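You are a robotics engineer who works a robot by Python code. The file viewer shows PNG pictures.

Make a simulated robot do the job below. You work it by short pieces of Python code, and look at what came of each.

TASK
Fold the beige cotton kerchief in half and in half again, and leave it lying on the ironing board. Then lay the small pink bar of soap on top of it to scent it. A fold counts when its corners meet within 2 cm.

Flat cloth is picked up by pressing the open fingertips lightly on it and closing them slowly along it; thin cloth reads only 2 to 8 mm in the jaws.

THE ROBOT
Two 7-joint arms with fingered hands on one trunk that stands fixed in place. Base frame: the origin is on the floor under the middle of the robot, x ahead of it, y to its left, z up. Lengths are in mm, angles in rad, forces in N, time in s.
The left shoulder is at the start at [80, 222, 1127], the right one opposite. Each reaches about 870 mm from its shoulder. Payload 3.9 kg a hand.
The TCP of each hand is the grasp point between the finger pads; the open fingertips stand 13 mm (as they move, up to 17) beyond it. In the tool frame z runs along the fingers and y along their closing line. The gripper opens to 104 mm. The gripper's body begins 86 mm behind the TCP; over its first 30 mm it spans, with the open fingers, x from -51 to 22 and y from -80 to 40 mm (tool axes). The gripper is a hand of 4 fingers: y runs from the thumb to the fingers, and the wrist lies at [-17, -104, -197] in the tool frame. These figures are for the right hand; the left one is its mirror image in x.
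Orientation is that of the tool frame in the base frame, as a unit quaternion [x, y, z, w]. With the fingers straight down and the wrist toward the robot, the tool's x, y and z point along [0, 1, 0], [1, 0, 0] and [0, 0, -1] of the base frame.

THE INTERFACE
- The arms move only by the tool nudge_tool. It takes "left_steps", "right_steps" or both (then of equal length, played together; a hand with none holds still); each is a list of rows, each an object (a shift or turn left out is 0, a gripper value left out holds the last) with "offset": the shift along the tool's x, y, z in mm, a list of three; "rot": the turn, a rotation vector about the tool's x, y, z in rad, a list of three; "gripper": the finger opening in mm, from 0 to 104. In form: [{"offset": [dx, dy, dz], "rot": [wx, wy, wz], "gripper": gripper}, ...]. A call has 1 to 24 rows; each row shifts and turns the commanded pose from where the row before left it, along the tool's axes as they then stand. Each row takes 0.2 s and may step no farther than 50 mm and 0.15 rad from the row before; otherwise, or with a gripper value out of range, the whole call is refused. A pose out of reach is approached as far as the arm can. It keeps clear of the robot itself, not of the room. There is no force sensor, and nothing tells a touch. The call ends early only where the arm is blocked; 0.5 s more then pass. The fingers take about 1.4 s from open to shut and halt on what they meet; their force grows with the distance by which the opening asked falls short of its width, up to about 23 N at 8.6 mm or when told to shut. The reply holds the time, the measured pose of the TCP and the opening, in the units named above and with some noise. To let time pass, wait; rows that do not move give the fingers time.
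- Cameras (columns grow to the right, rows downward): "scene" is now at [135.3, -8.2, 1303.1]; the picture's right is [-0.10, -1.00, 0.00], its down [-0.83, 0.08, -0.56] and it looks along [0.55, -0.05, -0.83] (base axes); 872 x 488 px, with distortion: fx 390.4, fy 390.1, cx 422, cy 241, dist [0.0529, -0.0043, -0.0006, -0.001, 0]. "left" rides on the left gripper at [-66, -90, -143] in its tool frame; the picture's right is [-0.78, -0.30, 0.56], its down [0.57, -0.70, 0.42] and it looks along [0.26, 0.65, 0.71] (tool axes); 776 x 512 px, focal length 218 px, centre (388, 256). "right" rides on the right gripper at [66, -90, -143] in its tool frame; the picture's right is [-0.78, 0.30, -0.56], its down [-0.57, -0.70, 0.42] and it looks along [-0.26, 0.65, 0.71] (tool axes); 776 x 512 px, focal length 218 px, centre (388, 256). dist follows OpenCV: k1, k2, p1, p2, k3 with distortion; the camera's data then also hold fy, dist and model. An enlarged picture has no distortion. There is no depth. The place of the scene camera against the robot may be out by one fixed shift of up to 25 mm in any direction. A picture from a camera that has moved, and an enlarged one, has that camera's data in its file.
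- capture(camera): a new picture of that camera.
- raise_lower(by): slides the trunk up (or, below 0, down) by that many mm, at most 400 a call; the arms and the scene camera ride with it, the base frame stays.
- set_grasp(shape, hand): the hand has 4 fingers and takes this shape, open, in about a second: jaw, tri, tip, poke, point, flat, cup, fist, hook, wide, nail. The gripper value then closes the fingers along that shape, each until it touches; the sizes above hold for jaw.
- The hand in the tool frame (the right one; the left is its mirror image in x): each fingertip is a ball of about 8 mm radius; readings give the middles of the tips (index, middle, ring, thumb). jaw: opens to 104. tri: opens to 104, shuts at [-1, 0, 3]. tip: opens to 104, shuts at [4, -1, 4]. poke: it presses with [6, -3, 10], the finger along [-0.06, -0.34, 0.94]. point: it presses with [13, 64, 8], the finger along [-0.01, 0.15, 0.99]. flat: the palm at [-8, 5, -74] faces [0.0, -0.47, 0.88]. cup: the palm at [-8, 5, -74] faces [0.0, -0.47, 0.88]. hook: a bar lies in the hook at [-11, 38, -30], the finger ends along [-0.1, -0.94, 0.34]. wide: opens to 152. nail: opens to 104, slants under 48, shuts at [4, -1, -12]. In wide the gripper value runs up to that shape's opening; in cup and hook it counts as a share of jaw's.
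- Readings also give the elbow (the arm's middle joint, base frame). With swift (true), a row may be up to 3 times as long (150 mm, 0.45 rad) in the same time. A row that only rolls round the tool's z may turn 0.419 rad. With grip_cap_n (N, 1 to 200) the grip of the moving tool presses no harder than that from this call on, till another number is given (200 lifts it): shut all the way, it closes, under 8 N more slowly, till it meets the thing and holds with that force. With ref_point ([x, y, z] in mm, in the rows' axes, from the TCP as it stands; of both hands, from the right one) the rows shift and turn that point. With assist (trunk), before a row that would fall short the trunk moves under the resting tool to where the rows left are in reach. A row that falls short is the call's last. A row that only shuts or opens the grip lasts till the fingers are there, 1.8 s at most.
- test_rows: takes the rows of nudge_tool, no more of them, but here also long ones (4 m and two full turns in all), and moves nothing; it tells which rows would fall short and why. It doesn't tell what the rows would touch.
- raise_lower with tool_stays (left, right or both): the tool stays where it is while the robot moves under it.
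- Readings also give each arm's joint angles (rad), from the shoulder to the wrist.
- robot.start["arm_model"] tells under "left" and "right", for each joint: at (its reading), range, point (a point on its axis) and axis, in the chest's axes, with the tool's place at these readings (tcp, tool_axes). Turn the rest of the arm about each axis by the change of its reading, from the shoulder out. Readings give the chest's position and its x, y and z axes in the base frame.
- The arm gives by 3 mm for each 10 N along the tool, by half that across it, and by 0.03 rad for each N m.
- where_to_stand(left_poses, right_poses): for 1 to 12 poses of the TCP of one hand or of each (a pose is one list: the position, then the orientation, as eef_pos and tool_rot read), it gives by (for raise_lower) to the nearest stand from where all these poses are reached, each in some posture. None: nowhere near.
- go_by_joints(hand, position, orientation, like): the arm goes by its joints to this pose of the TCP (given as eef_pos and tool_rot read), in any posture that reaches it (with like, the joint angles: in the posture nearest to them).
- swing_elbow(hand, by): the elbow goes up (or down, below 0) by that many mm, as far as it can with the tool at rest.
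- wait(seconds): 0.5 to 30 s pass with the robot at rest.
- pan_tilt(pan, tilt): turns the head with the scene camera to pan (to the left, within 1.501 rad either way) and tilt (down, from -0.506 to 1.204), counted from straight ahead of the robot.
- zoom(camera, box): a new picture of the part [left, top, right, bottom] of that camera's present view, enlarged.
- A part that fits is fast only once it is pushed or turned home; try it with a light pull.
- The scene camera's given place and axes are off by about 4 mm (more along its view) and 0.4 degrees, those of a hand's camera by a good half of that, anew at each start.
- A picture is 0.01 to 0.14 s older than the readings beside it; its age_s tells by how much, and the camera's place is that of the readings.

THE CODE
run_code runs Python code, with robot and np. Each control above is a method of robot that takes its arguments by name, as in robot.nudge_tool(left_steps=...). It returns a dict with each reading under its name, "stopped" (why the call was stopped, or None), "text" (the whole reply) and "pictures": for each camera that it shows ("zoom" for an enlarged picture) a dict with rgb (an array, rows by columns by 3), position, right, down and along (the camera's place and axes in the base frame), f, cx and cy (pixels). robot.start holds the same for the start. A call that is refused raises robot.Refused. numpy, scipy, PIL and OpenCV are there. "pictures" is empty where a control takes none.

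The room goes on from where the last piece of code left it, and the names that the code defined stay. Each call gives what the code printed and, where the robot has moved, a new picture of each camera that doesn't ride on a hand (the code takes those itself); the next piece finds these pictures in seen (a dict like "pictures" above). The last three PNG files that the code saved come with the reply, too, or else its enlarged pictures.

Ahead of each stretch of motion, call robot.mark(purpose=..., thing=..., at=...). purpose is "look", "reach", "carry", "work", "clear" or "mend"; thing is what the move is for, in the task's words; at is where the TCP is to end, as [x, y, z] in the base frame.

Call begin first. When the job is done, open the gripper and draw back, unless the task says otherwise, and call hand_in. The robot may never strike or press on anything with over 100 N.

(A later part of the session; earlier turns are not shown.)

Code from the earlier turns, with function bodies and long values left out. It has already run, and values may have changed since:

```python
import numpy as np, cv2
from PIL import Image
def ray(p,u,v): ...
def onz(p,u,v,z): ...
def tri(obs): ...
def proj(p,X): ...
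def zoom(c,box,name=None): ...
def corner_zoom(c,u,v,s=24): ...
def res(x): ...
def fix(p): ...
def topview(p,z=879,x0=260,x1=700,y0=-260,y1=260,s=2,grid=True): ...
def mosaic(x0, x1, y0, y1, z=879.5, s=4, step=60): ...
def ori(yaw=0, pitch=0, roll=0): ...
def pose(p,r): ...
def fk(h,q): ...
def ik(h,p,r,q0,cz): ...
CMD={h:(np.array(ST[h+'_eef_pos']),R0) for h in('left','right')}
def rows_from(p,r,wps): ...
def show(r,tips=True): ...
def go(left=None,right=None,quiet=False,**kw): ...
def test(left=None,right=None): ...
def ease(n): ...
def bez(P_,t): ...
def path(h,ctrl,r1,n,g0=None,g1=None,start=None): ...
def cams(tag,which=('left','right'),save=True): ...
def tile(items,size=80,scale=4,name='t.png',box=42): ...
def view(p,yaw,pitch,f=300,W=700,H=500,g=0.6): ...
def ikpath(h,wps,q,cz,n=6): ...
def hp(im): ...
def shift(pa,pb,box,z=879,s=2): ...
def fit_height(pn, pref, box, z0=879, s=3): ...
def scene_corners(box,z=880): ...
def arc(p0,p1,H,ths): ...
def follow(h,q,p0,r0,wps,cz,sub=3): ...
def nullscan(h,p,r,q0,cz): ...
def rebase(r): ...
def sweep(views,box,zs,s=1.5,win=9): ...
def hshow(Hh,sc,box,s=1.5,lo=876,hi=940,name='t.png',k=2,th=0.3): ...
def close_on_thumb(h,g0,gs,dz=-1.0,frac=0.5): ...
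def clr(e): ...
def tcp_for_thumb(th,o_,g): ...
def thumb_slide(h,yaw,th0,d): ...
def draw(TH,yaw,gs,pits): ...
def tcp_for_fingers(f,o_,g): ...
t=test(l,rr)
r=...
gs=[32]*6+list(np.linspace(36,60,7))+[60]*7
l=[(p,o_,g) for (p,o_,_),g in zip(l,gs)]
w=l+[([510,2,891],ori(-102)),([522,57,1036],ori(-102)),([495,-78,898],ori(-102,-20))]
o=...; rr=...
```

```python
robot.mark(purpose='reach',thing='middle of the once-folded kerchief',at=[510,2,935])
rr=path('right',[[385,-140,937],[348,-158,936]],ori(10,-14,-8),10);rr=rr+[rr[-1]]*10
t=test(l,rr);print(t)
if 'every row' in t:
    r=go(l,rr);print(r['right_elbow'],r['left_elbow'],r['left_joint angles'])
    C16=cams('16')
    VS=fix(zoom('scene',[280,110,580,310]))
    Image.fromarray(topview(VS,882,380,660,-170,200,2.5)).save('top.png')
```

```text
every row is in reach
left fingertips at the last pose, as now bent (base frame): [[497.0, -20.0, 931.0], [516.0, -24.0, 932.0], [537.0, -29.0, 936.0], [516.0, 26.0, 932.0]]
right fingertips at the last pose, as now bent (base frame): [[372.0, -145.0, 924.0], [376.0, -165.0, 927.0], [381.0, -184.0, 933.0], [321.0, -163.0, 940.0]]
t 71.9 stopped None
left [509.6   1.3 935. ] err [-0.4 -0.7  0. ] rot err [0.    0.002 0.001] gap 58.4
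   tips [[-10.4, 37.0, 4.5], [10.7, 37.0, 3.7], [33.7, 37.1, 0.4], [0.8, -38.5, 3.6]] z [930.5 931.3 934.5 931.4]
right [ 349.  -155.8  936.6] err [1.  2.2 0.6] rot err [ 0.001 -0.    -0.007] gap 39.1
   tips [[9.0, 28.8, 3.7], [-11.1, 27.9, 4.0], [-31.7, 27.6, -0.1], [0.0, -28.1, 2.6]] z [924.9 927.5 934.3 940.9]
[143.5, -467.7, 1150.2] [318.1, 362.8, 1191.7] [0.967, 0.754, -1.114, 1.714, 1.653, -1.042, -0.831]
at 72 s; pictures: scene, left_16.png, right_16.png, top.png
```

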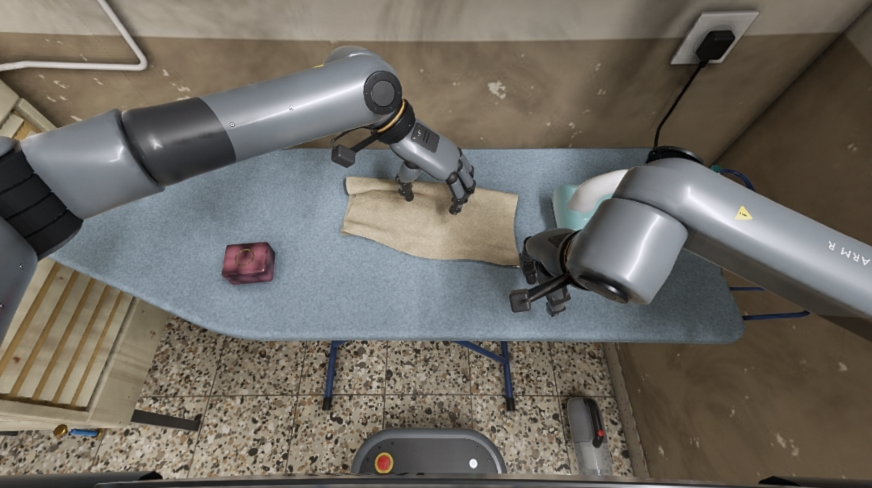

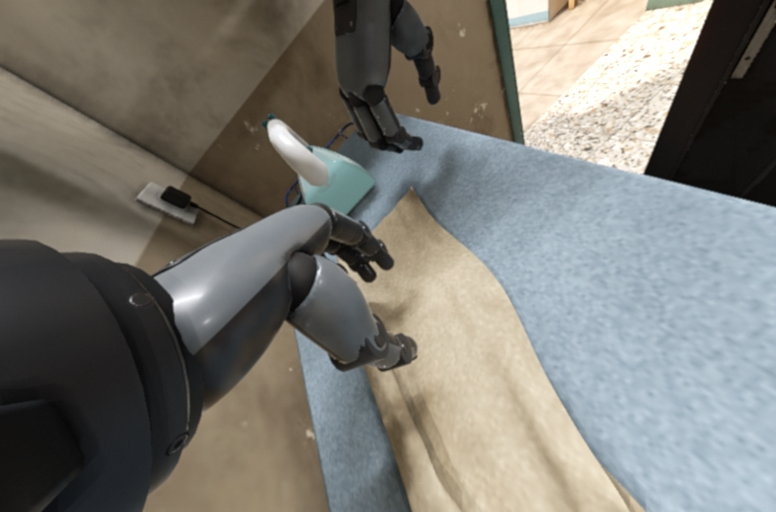

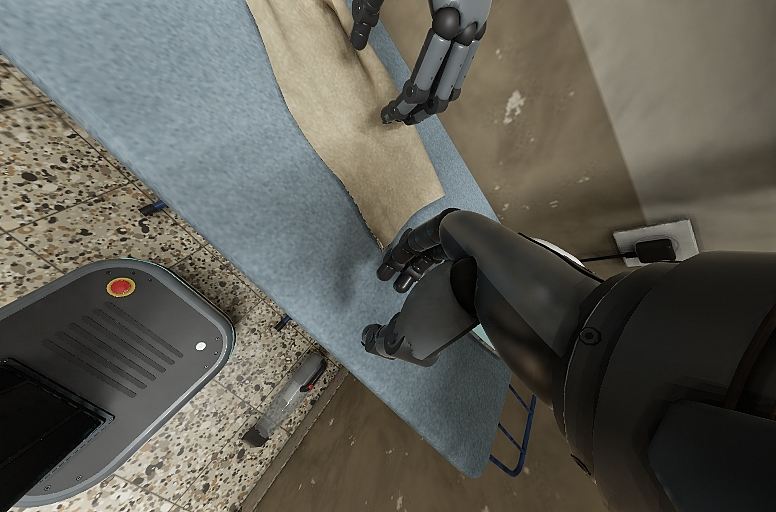

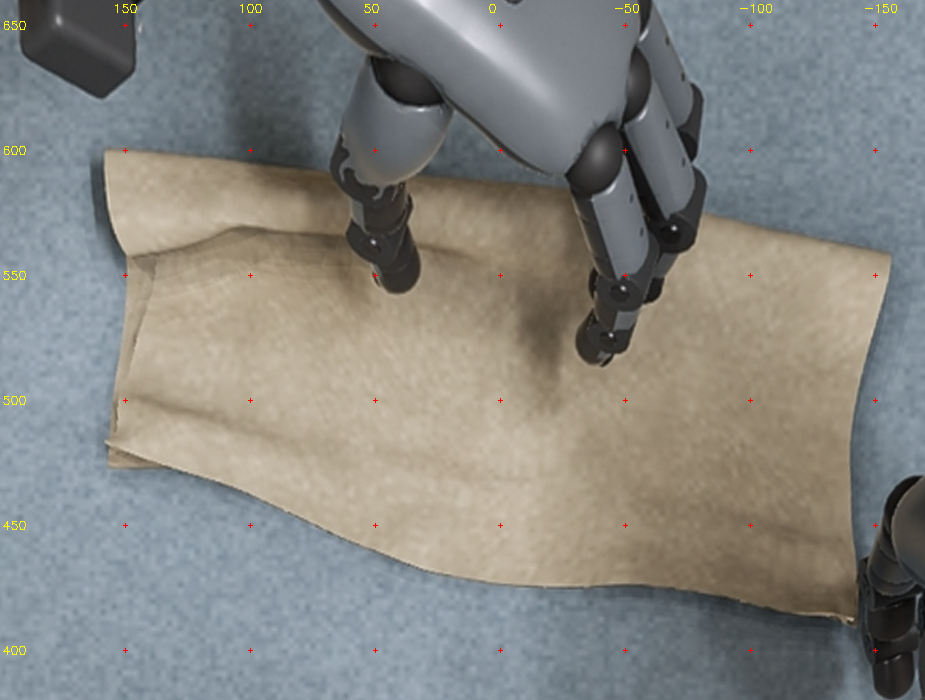

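```python
robot.mark(purpose='work',thing='second fold of the kerchief: pinch its middle line',at=[509,2,892])
o_=ori(-102,0.5,0)
l=[(p,oo,60) for p,oo,_ in path('left',[[509,2,910],[509,2,892.7]],o_,6)]
gs=[60,55,50,45,40,35,30,25,20,16,12,8,4,0,0]
l+=[(np.array([509,2,892.7-1.7*min(1,i/11)]),o_,g) for i,g in enumerate(gs)]
r=go(l,None,grip_cap_n=12)
C17=cams('17',save=False);ZL=zoom('left',[320,170,540,400],'z1.png');VS=fix(zoom('scene',[300,130,560,300],'z3.png'));ZA=zoom('right',[270,0,460,260],'z2.png')
```

```text
t 76.8 stopped None
left [508.9   1.3 892.2] err [-0.1 -0.7  1.2] rot err [ 0.001 -0.001 -0.001] gap 10.0
   tips [[-8.0, 11.3, 3.2], [10.2, 10.5, 3.0], [30.0, 7.9, 0.3], [-0.6, -4.7, -0.1]] z [889.1 889.3 892.  892.3]
right [ 348.5 -155.6  936.8] err [0.5 2.4 0.8] rot err [ 0.003 -0.001 -0.006] gap 39.1
   tips [[9.0, 28.8, 3.7], [-11.1, 27.9, 4.0], [-31.7, 27.6, -0.1], [0.0, -28.1, 2.6]] z [925.1 927.7 934.5 941.1]
at 77 s; pictures: scene, z1.png, z3.png, z2.png
```

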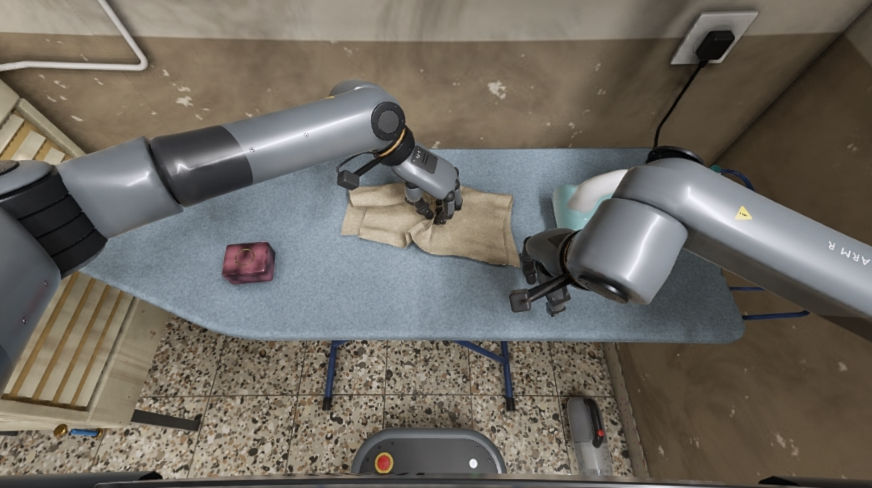

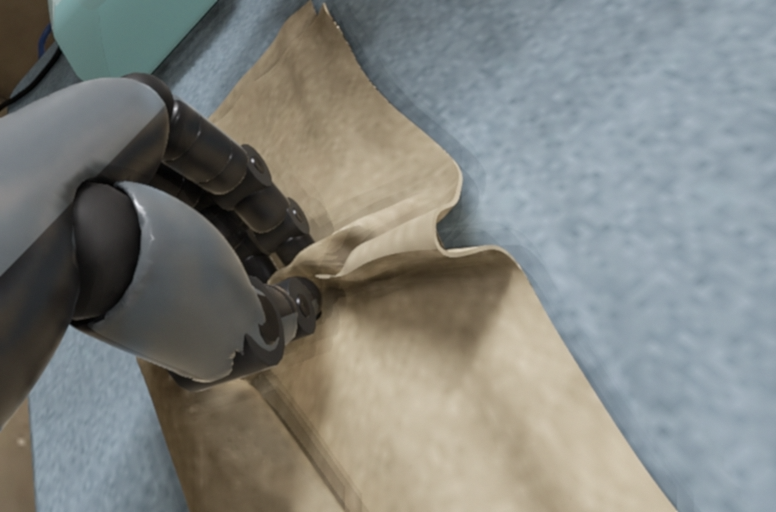

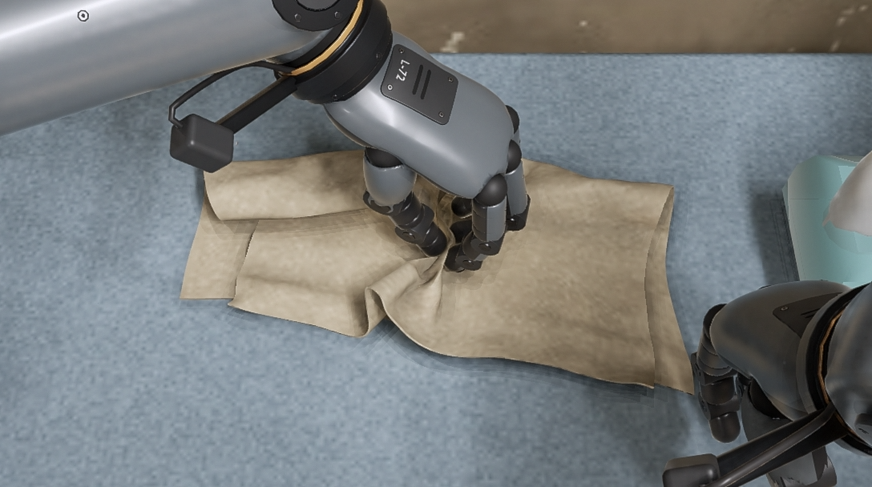

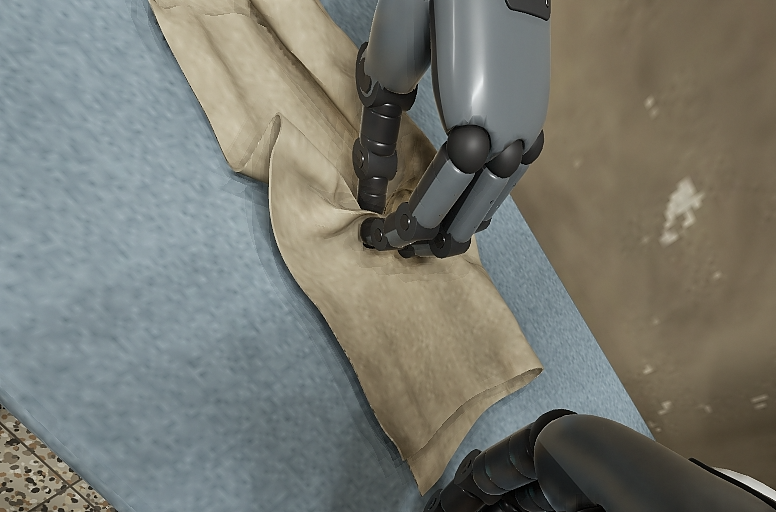

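```python
Image.fromarray(topview(VS,882,380,660,-170,200,2.5)).save('top.png')
Z1_=fix(zoom('scene',[330,165,430,255],'z1.png'));Z2_=zoom('left',[300,330,620,512],'z2.png')
```

```text
at 77 s; pictures: top.png, z1.png, z2.png
```

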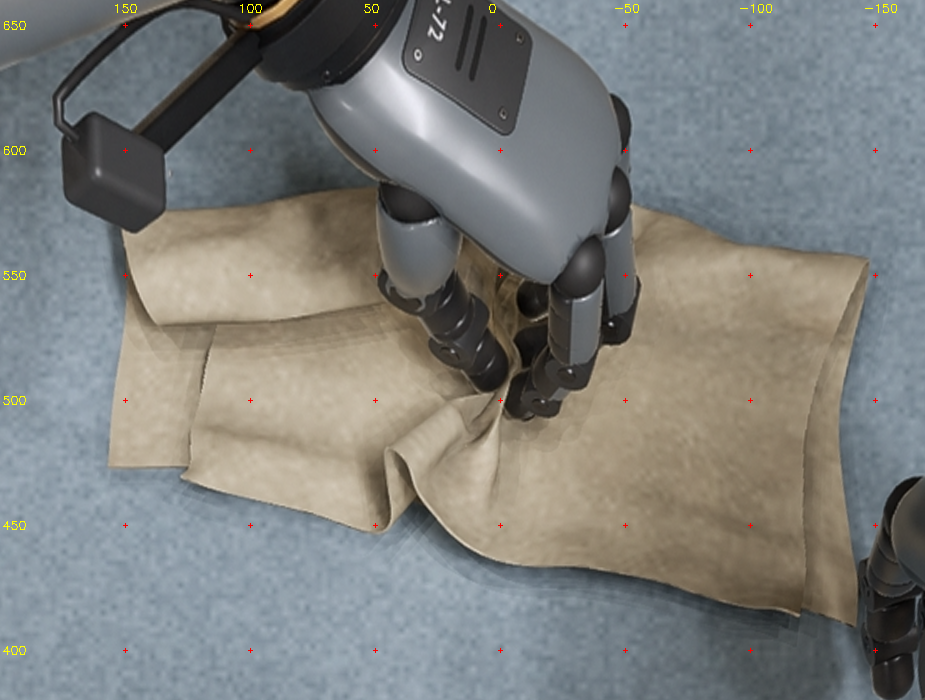

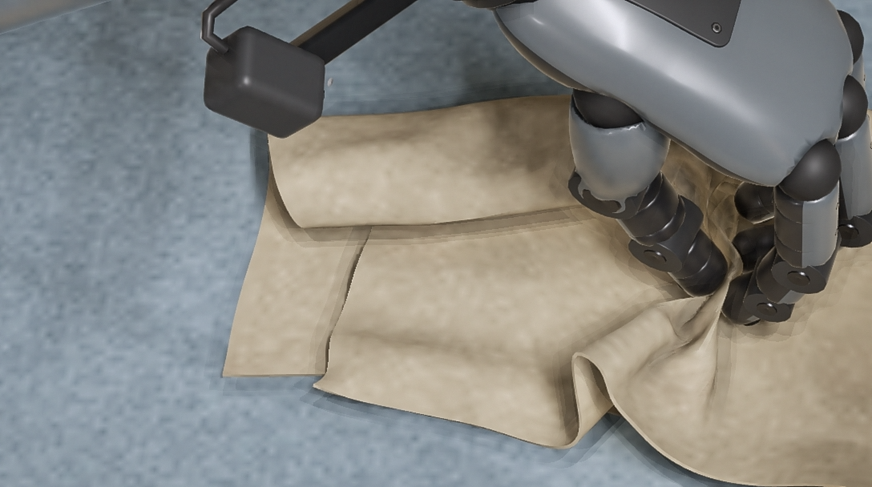

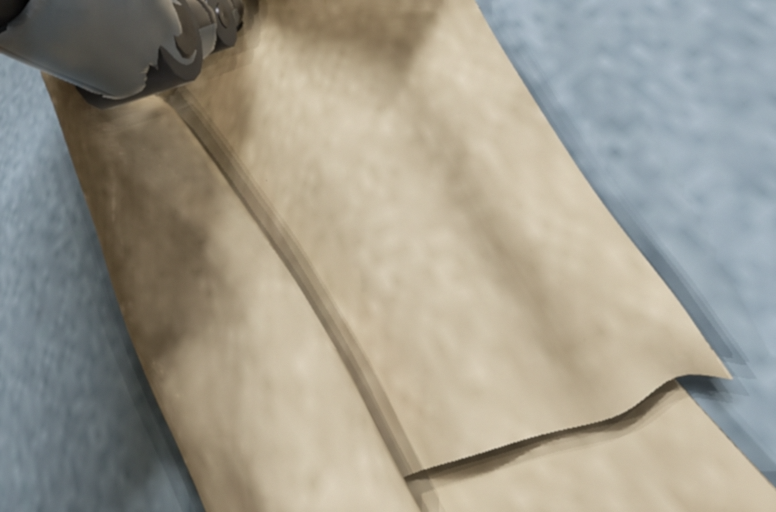

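```python
robot.mark(purpose='mend',thing='spread the upper layer of the kerchief back',at=[509,2,892])
o_=ori(-102,0.5,0)
gs=[6,12,18,24,30,36,42,48,54,60,64,64]
l=[(np.array([509,2.5,891.0+1.2*min(1,i/3)]),o_,g) for i,g in enumerate(gs)]
r=go(l,None,grip_cap_n=23)
VS=fix(zoom('scene',[300,130,560,300],'z3.png'));Image.fromarray(topview(VS,882,380,660,-170,200,2.5)).save('top.png');C18=cams('18',('left',))
```

```text
t 80.7 stopped None
left [509.4   1.5 892.7] err [ 0.4 -1.   0.5] rot err [-0.002 -0.003 -0.001] gap 44.0
   tips [[-8.7, 30.6, 2.7], [10.8, 32.2, 4.0], [32.0, 26.8, 1.0], [-1.5, -26.0, 1.9]] z [890.3 889.  892.1 890.5]
right [ 347.5 -157.9  936.5] err [-0.5  0.1  0.5] rot err [ 0.001 -0.    -0.007] gap 39.1
   tips [[9.0, 28.8, 3.7], [-11.1, 27.9, 4.0], [-31.7, 27.6, -0.1], [0.0, -28.1, 2.6]] z [924.8 927.4 934.2 940.8]
at 81 s; pictures: scene, z3.png, top.png, left_18.png
```

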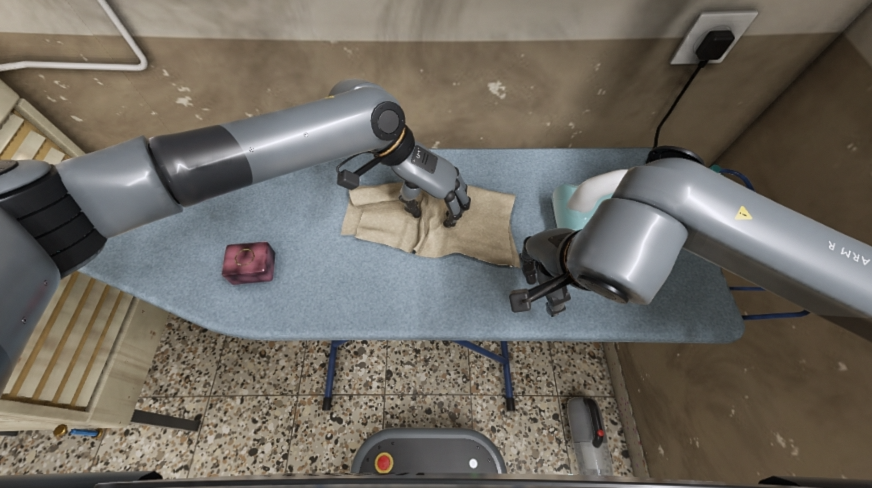

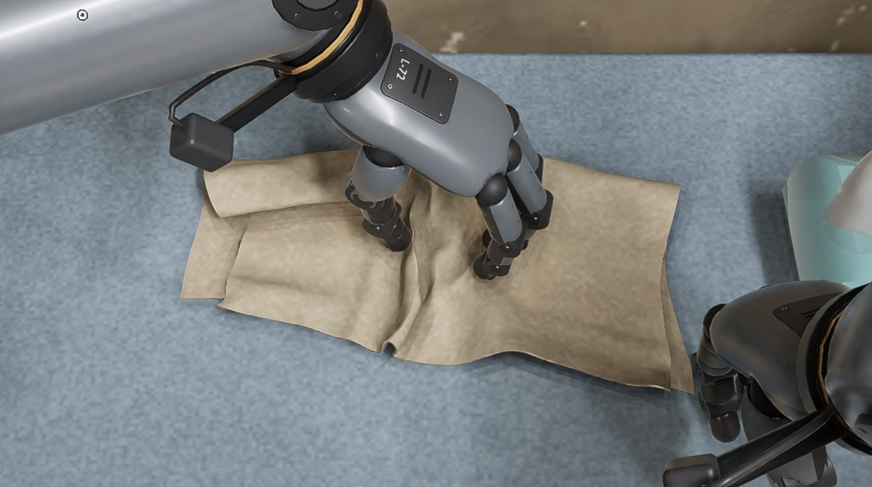

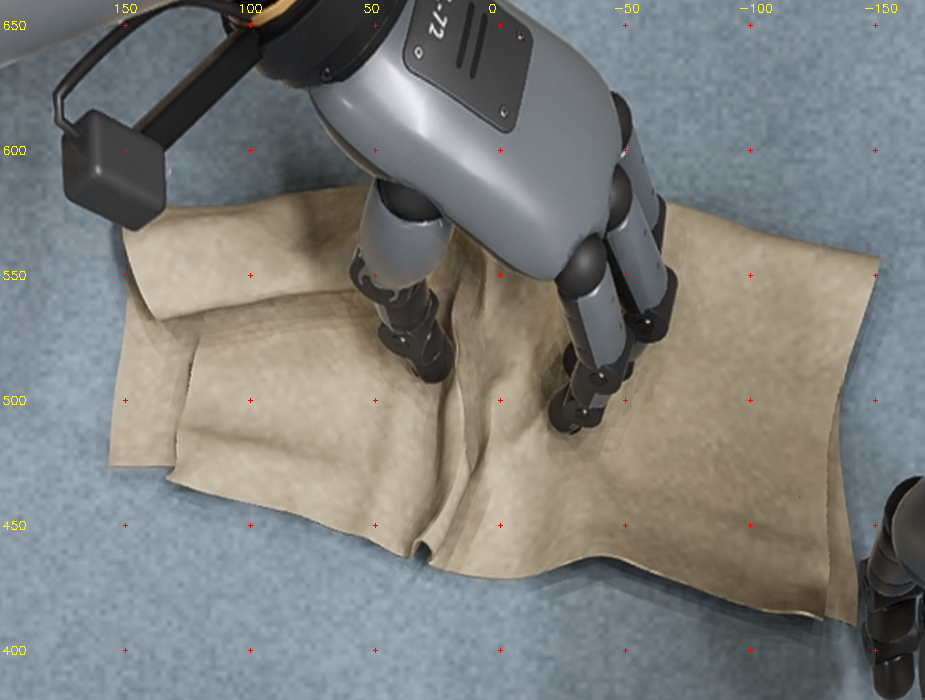

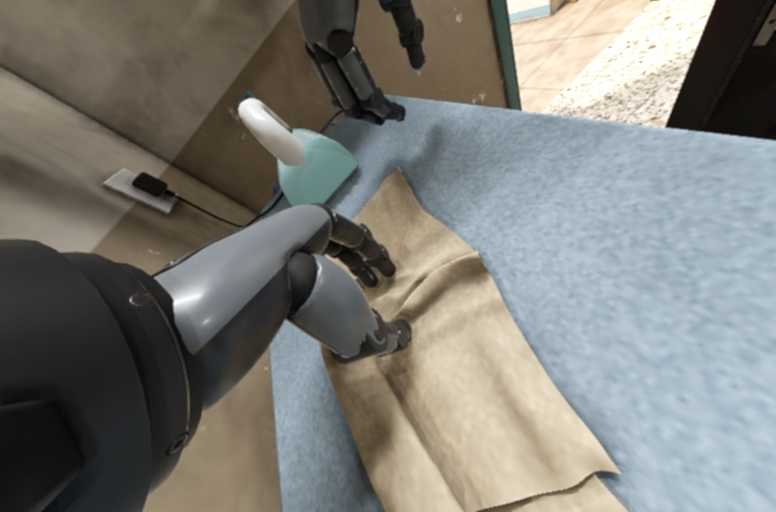

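```python
robot.mark(purpose='mend',thing='spread the upper layer of the kerchief back',at=[497,111,895])
THL=np.array([480,113,889.0]);oL=ori(-6,9,0)
pL=tcp_for_thumb(THL,oL,17)
l=[(CMD['left'][0]+[0,0,8],CMD['left'][1],50),(CMD['left'][0]+[0,2,22],ori(-99,1,0),50)]
l2=path('left',[[505,30,945],pL+[0,0,60],pL+[0,0,12]],oL,18,start=(l[-1][0],l[-1][1]))
l+=[(p,o_,g) for (p,o_,_),g in zip(l2,[46,42,38,34,30,26,22,17]+[17]*10)]
l+=[(pL+[0,0,d],oL,17) for d in(6,2,0)]
FR_=np.array([433,-106,889.3]);oR=ori(8,-7,0);pR=tcp_for_fingers(FR_,oR,24)
rr=[(CMD['right'][0],CMD['right'][1],None)]*8
r2=path('right',[[385,-125,945],pR+[0,0,12]],oR,12)
rr+=[(p,o_,g) for (p,o_,_),g in zip(r2,[36,32,28,24]+[24]*8)]+[(pR+[0,0,d],oR,24) for d in(6,2,0)]
o=follow('right',np.array(r['right_joint angles']),*CMD['right'],rr[8:],1285.5);print([(a[2].round().tolist(),round(clr(a[2]))) for a in o[::3]],o[-1][0].round(2))
t=test(l,rr);print(t)
if 'every row' in t and min(clr(a[2]) for a in o)>78:
    r=go(l,rr);print(r['right_elbow'],r['left_elbow'])
    C19=cams('19');VS=fix(zoom('scene',[300,130,560,300]));Image.fromarray(topview(VS,882,380,660,-170,200,2.5)).save('top.png')
```

```text
[([149.0, -467.0, 1147.0], 91), ([158.0, -458.0, 1136.0], 102), ([165.0, -447.0, 1124.0], 114), ([166.0, -438.0, 1113.0], 125), ([164.0, -435.0, 1108.0], 130)] [ 0.26  0.9  -0.65  2.17 -2.65  1.32 -2.32]
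every row is in reach
left fingertips at the last pose, as now bent (base frame): [[525.0, 98.0, 895.0], [529.0, 118.0, 896.0], [526.0, 139.0, 897.0], [472.0, 112.0, 888.0]]
right fingertips at the last pose, as now bent (base frame): [[440.0, -96.0, 888.0], [443.0, -116.0, 888.0], [446.0, -136.0, 892.0], [387.0, -112.0, 896.0]]
t 85.7 stopped None
left [497.5 109.2 896.9] err [ 1.3 -2.1  2.3] rot err [-0.002 -0.009 -0.   ] gap 15.4
   tips [[-7.7, 15.6, 4.2], [10.6, 16.1, 4.7], [31.1, 16.1, 0.0], [-0.2, -16.5, 3.4]] z [895.3 894.9 899.5 890.8]
right [ 414.1 -107.8  896.1] err [-0.2  0.8  0.5] rot err [ 0.001  0.001 -0.001] gap 25.4
   tips [[9.0, 19.6, 4.2], [-11.3, 20.3, 4.0], [-30.6, 19.4, -0.3], [-0.2, -20.8, 3.2]] z [889.5 889.6 894.  895.5]
[166.7, -434.6, 1108.7] [139.6, 406.2, 1067.9]
at 86 s; pictures: scene, left_19.png, right_19.png, top.png
```

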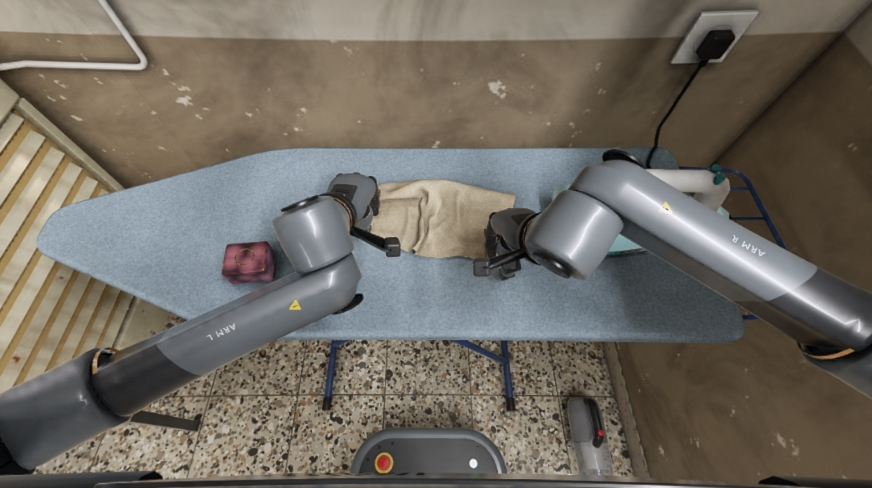

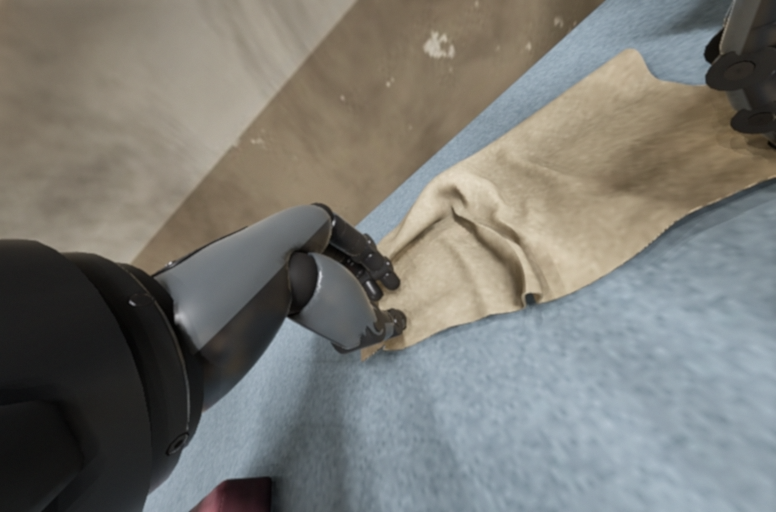

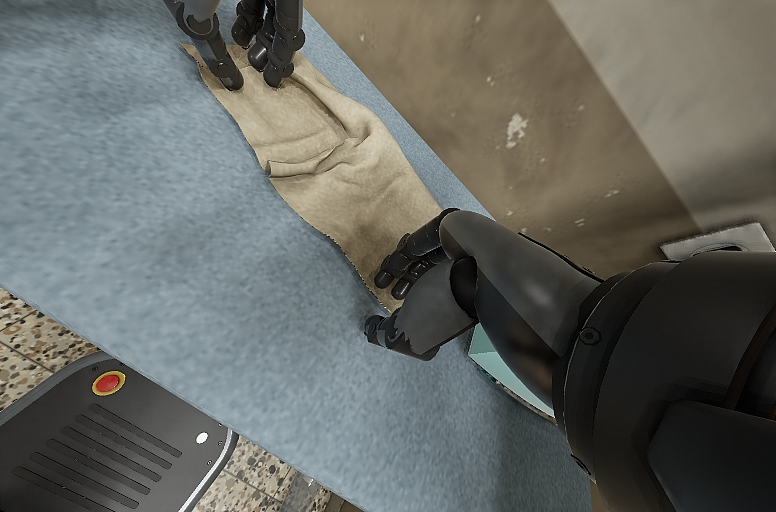

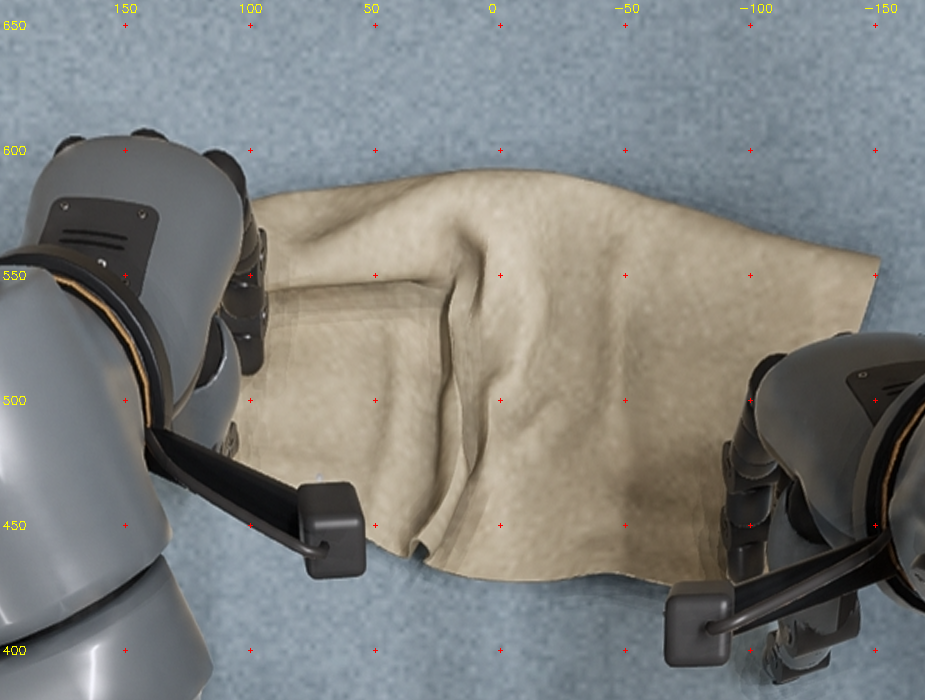

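```python
robot.mark(purpose='mend',thing='spread the upper layer of the kerchief back',at=[504,135,895])
pL,oL=CMD['left'];pR,oR=CMD['right']
l=[(pL+np.array([7,25,0])*t,oL,None) for t in ease(7)];l+=[l[-1]]*4
rr=[(pR+[0,0,-1],oR,None)]*7+[(pR+[0,0,-0.7]+np.array([-2,-13,0])*t,oR,None) for t in ease(4)]
r=go(l,rr)
C20=cams('20',save=False);VS=fix(zoom('scene',[300,130,560,300]));Image.fromarray(topview(VS,882,380,660,-170,200,2.5)).save('top.png')
ZA=zoom('right',[120,10,380,200],'z2.png');ZL=zoom('left',[330,120,620,390],'z1.png')
```

```text
t 88.4 stopped None
left [505.2 134.2 894.6] err [ 2.  -2.1 -0. ] rot err [-0.008 -0.006 -0.001] gap 16.3
   tips [[-7.7, 15.6, 4.2], [10.6, 16.1, 4.7], [31.1, 16.1, 0.0], [-0.2, -16.5, 3.4]] z [893.  892.5 897.  888.6]
right [ 411.6 -122.   896.8] err [-0.7 -0.4  1.9] rot err [0.003 0.    0.002] gap 25.8
   tips [[9.0, 19.6, 4.2], [-11.3, 20.3, 4.0], [-30.6, 19.4, -0.3], [-0.2, -20.8, 3.2]] z [890.3 890.3 894.6 896.2]
at 88 s; pictures: scene, top.png, z2.png, z1.png
```

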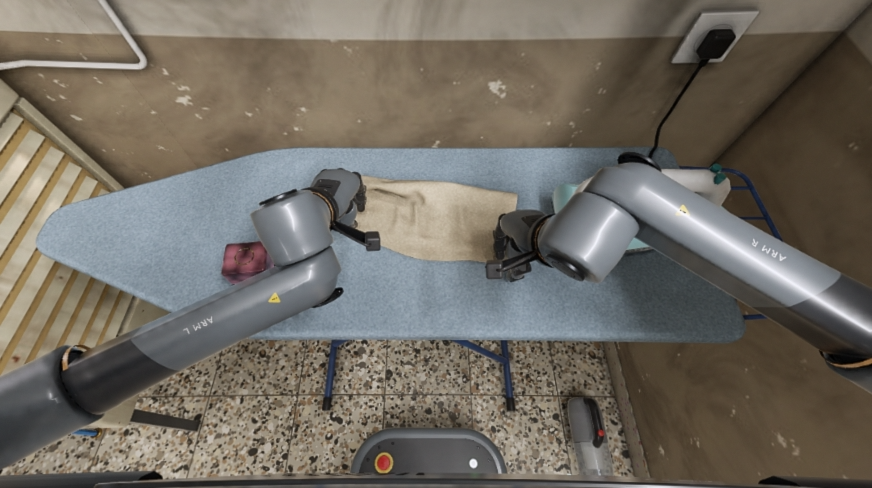

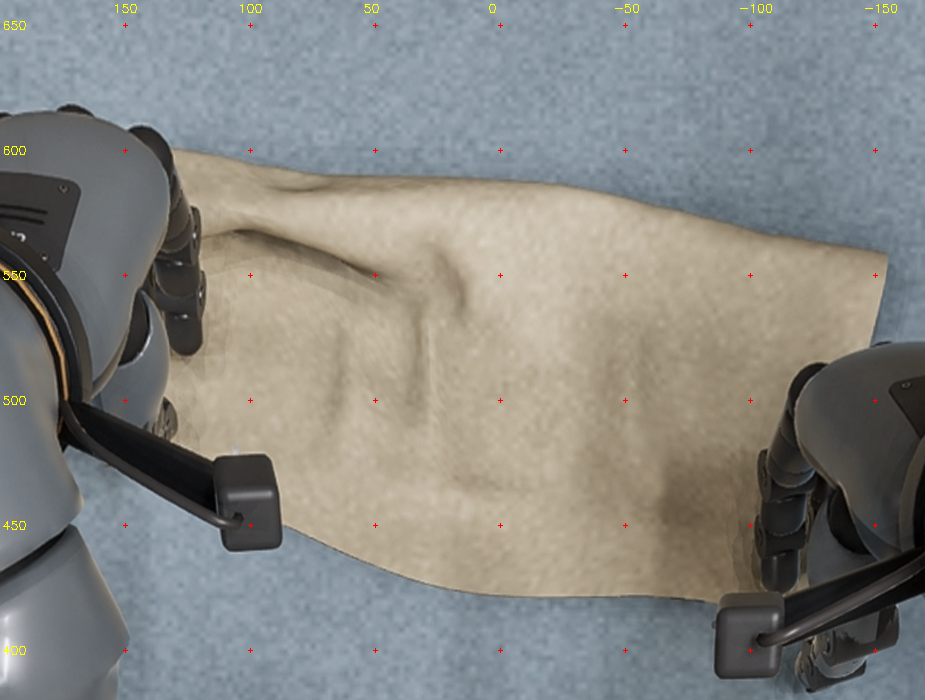

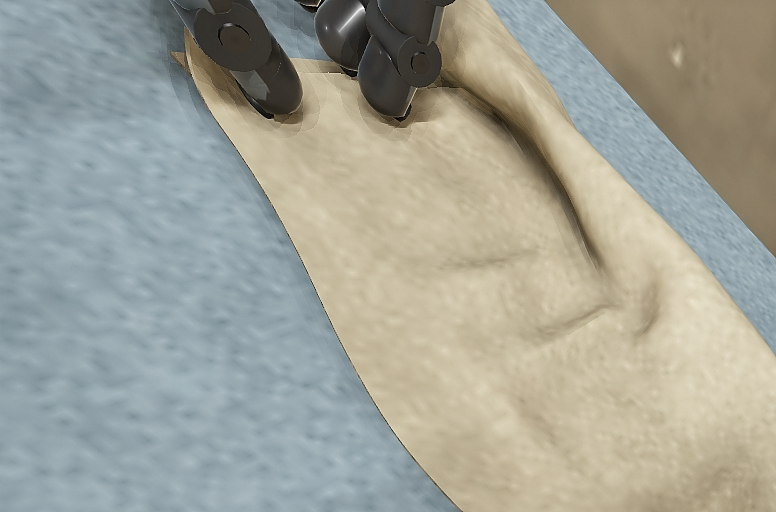

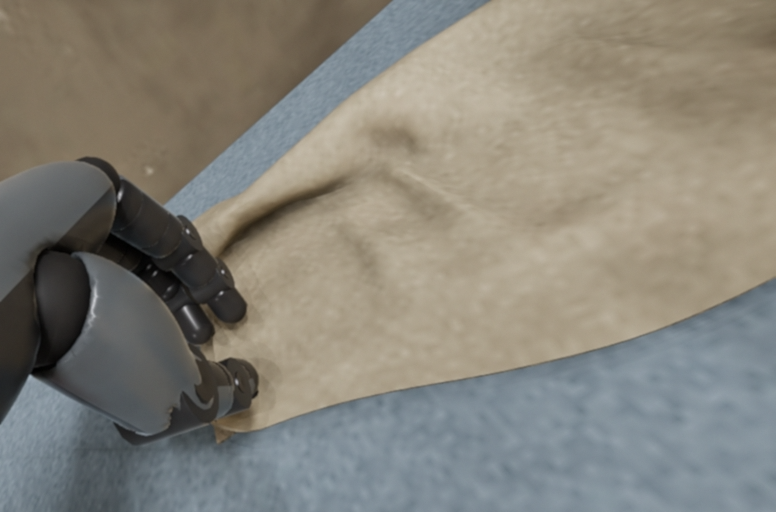

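```python
robot.mark(purpose='mend',thing='smooth the rolled fold of the kerchief',at=[548,130,895])
TH=pL+np.array([7,25,0])+oL.apply([0,-17,3.0]);print(TH)
l=[]
for g in[24,33,43,54,65,76,86,95,102,102]:
    o_=ori(-6,np.degrees(np.arcsin(5.0/(16+g))),0);l.append((tcp_for_thumb(TH+[0,0,-0.3],o_,g),o_,g))
r=go(l,None)
C21=cams('21',save=False);VS=fix(zoom('scene',[300,130,560,300]));Image.fromarray(topview(VS,882,380,660,-170,200,2.5)).save('top.png')
ZA=zoom('right',[120,0,380,190],'z2.png');ZL=zoom('left',[330,150,620,440],'z1.png')
```

```text
[487. 138. 889.]
t 90.9 stopped None
left [545.9 131.9 894.5] err [-0.1  0.1  0.3] rot err [ 0.002 -0.009  0.003] gap 92.3
   tips [[-12.3, 57.5, 3.0], [10.7, 58.4, 3.8], [35.0, 58.5, 1.2], [-1.0, -61.4, 0.6]] z [894.4 893.7 896.4 890.8]
right [ 411.8 -122.   896.7] err [-0.5 -0.4  1.8] rot err [ 0.    -0.    -0.001] gap 25.8
   tips [[8.7, 18.5, 3.8], [-11.3, 20.3, 4.0], [-30.6, 19.4, -0.3], [-0.2, -20.8, 3.2]] z [890.7 890.3 894.6 896.1]
at 91 s; pictures: scene, top.png, z2.png, z1.png
```

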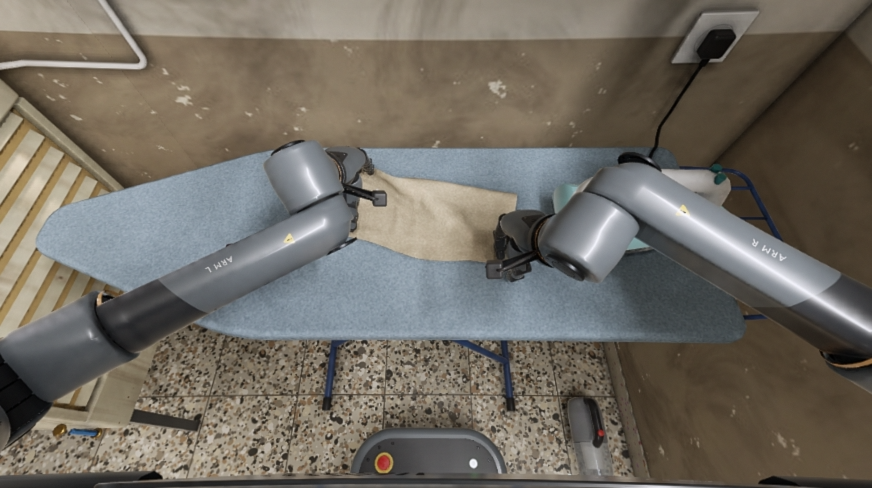

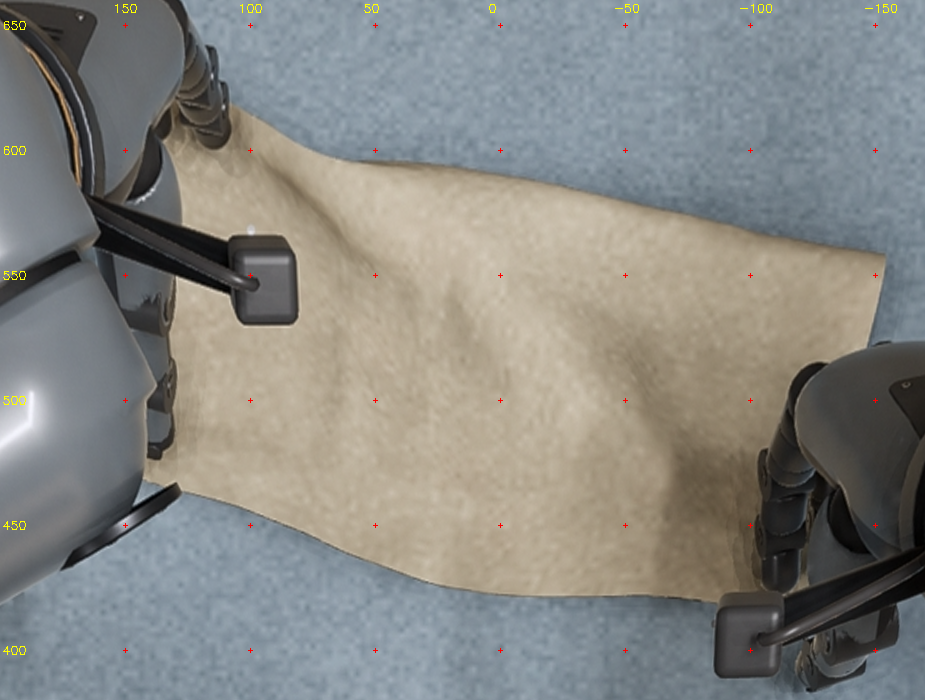

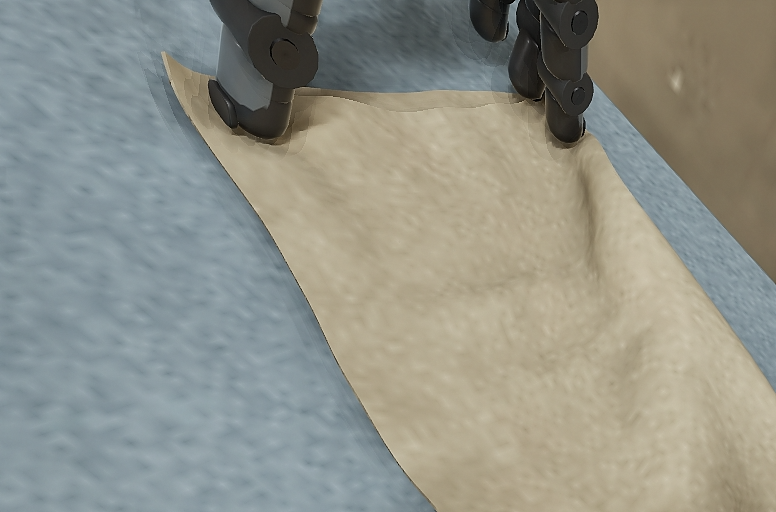

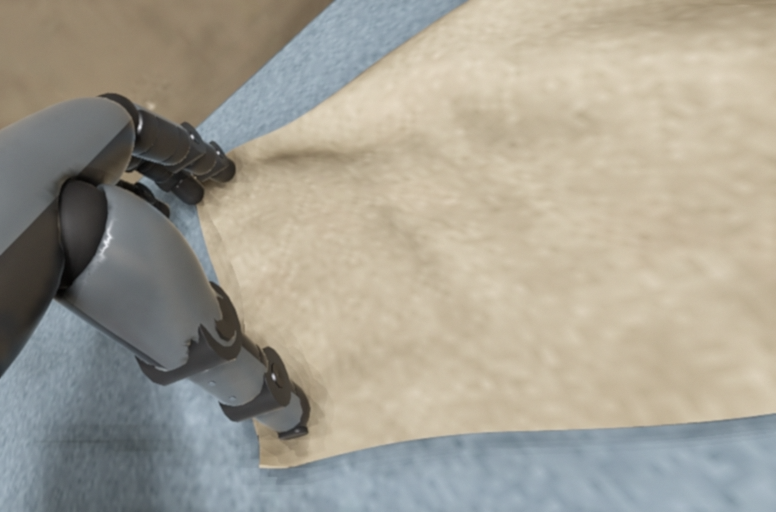

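```python
robot.mark(purpose='reach',thing='middle of the once-folded kerchief',at=[512,1,930])
pL,oL=CMD['left'];pR,oR=CMD['right']
l=[(pL+[0,0,6],oL,102),(pL+[0,0,17],oL,102)]
l+=[(p,o_,g) for (p,o_,_),g in zip(path('left',[pL+[0,-10,55],[515,20,960],[512,1,930]],ori(-102,0,0),17,start=(l[-1][0],oL)),[102]*6+[98,94,90]+[90]*8)]
rr=[(pR+[0,0,6],oR,None),(pR+[-2,0,16],oR,None)]
rr+=path('right',[[395,-130,940],[348,-158,936]],ori(10,-14,-8),9,start=(rr[-1][0],oR));rr+=[rr[-1]]*8
o=follow('right',np.array(r['right_joint angles']),*CMD['right'],rr[:11],1285.5);print([(a[2].round().tolist(),round(clr(a[2]))) for a in o[::5]],o[-1][0].round(2))
t=test(l,rr);print(t)
if 'every row' in t and min(clr(a[2]) for a in o)>78:
    r=go(l,rr);print(r['right_elbow'],r['left_elbow'])
    C22=cams('22',save=False);VS=fix(zoom('scene',[300,130,560,300]));Image.fromarray(topview(VS,882,380,660,-170,200,2.5)).save('top.png')
    Z1_=fix(zoom('scene',[325,160,405,255],'z1.png'));Z2_=fix(zoom('scene',[470,185,550,280],'z2.png'))
```

```text
[([155.0, -443.0, 1114.0], 124), ([161.0, -451.0, 1128.0], 110), ([147.0, -468.0, 1148.0], 90)] [ 0.22  1.09 -0.58  2.39 -2.5   1.52 -2.35]
every row is in reach
left fingertips at the last pose, as now bent (base frame): [[489.0, -54.0, 927.0], [511.0, -60.0, 926.0], [535.0, -65.0, 929.0], [524.0, 59.0, 929.0]]
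right fingertips at the last pose, as now bent (base frame): [[364.0, -147.0, 926.0], [369.0, -166.0, 929.0], [373.0, -185.0, 935.0], [327.0, -162.0, 938.0]]
t 95.1 stopped None
left [5.143e+02 2.000e-01 9.294e+02] err [ 2.3 -0.8 -0.6] rot err [-0.007 -0.005  0.001] gap 90.3
   tips [[-12.3, 51.8, 4.8], [11.7, 52.6, 4.4], [34.2, 53.1, 1.2], [-0.5, -54.4, 3.2]] z [924.8 925.4 928.7 925.9]
right [ 348.5 -158.6  935.8] err [ 0.5 -0.6 -0.2] rot err [ 0.005 -0.002 -0.002] gap 26.5
   tips [[8.9, 19.5, 4.0], [-11.3, 20.3, 4.0], [-30.6, 19.4, -0.3], [0.6, -21.2, 2.3]] z [926.1 928.6 935.4 938.6]
[146.0, -468.6, 1149.9] [310.2, 357.8, 1166.8]
at 95 s; pictures: scene, top.png, z1.png, z2.png
```

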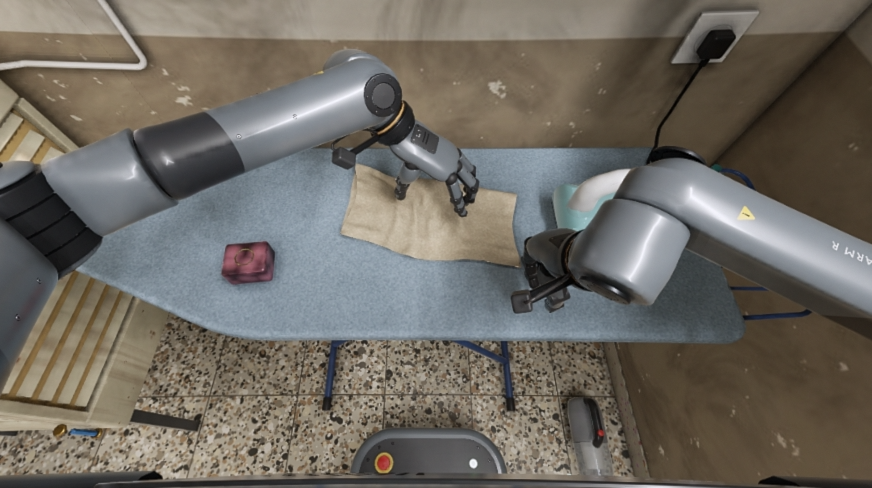

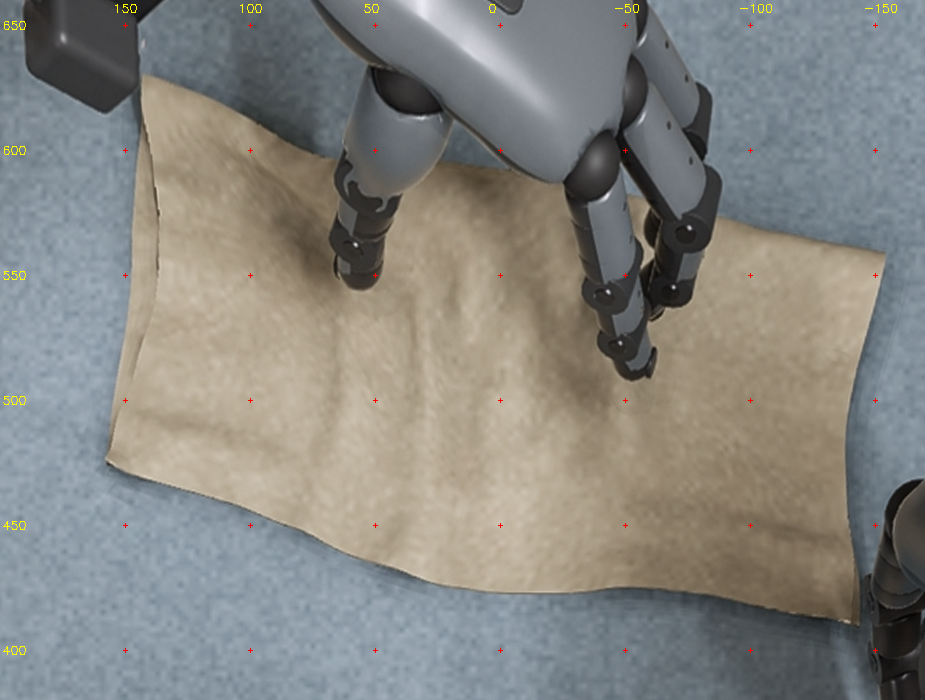

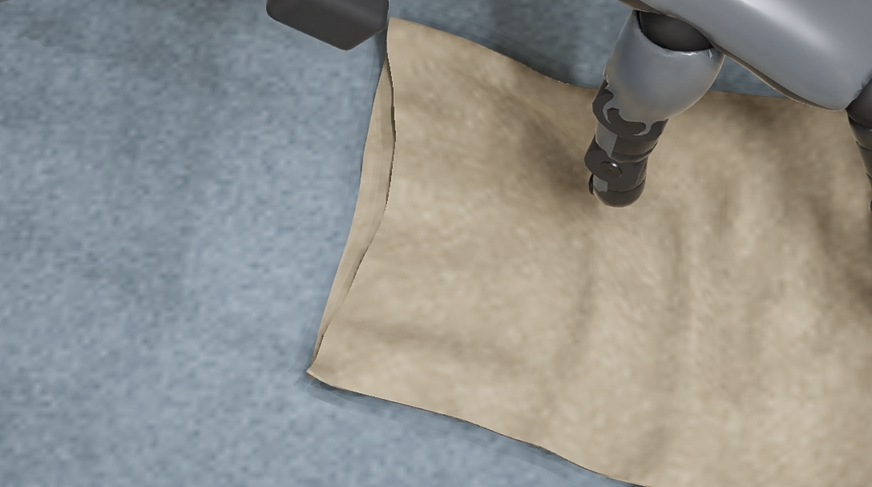

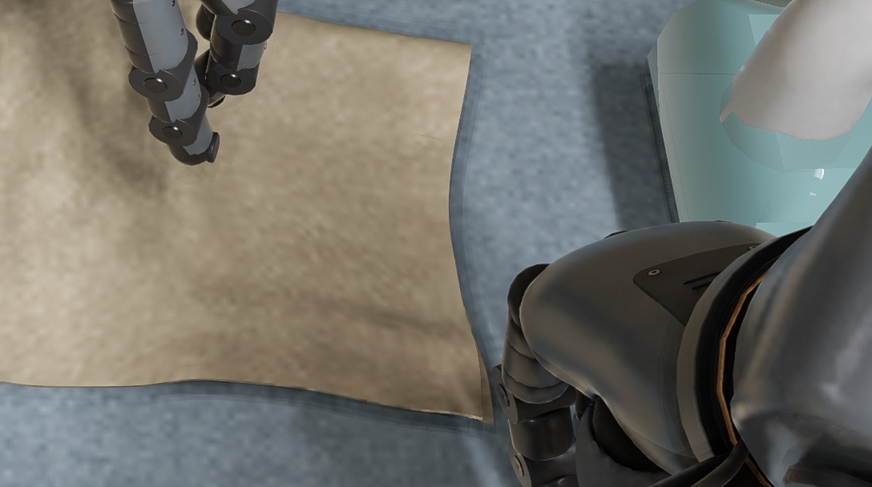

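```python
robot.mark(purpose='work',thing='second fold of the kerchief: pinch its middle line',at=[511,1,890])
o_=ori(-102,0.7,0)
l=[(p,oo,90) for p,oo,_ in path('left',[[511,1,905],[511,1,892.5]],o_,5)]
l+=[(np.array([511,1,z]),o_,90) for z in(890.5,889,888.5)]
l+=[(np.array([511,1,888.5]),o_,g) for g in(86,82,78,74,70,66)]
r=go(l,None,grip_cap_n=23)
VS=fix(zoom('scene',[300,130,560,300]));Image.fromarray(topview(VS,882,380,660,-170,200,2.5)).save('top.png');C23=cams('23')
```

```text
t 99.0 stopped None
left [511.7  -2.5 891.6] err [ 0.7 -3.5  3.1] rot err [-0.007 -0.011  0.003] gap 69.0
   tips [[-9.9, 39.6, 4.1], [10.9, 43.4, 3.9], [32.9, 37.8, 1.2], [0.5, -46.0, 1.9]] z [888.1 888.6 891.4 888.9]
right [ 346.  -157.3  936.6] err [-2.   0.7  0.6] rot err [ 0.005 -0.002 -0.002] gap 26.5
   tips [[8.9, 19.5, 4.0], [-11.3, 20.3, 4.0], [-30.6, 19.4, -0.3], [0.6, -21.2, 2.3]] z [926.9 929.4 936.2 939.4]
at 100 s; pictures: scene, top.png, left_23.png, right_23.png
```

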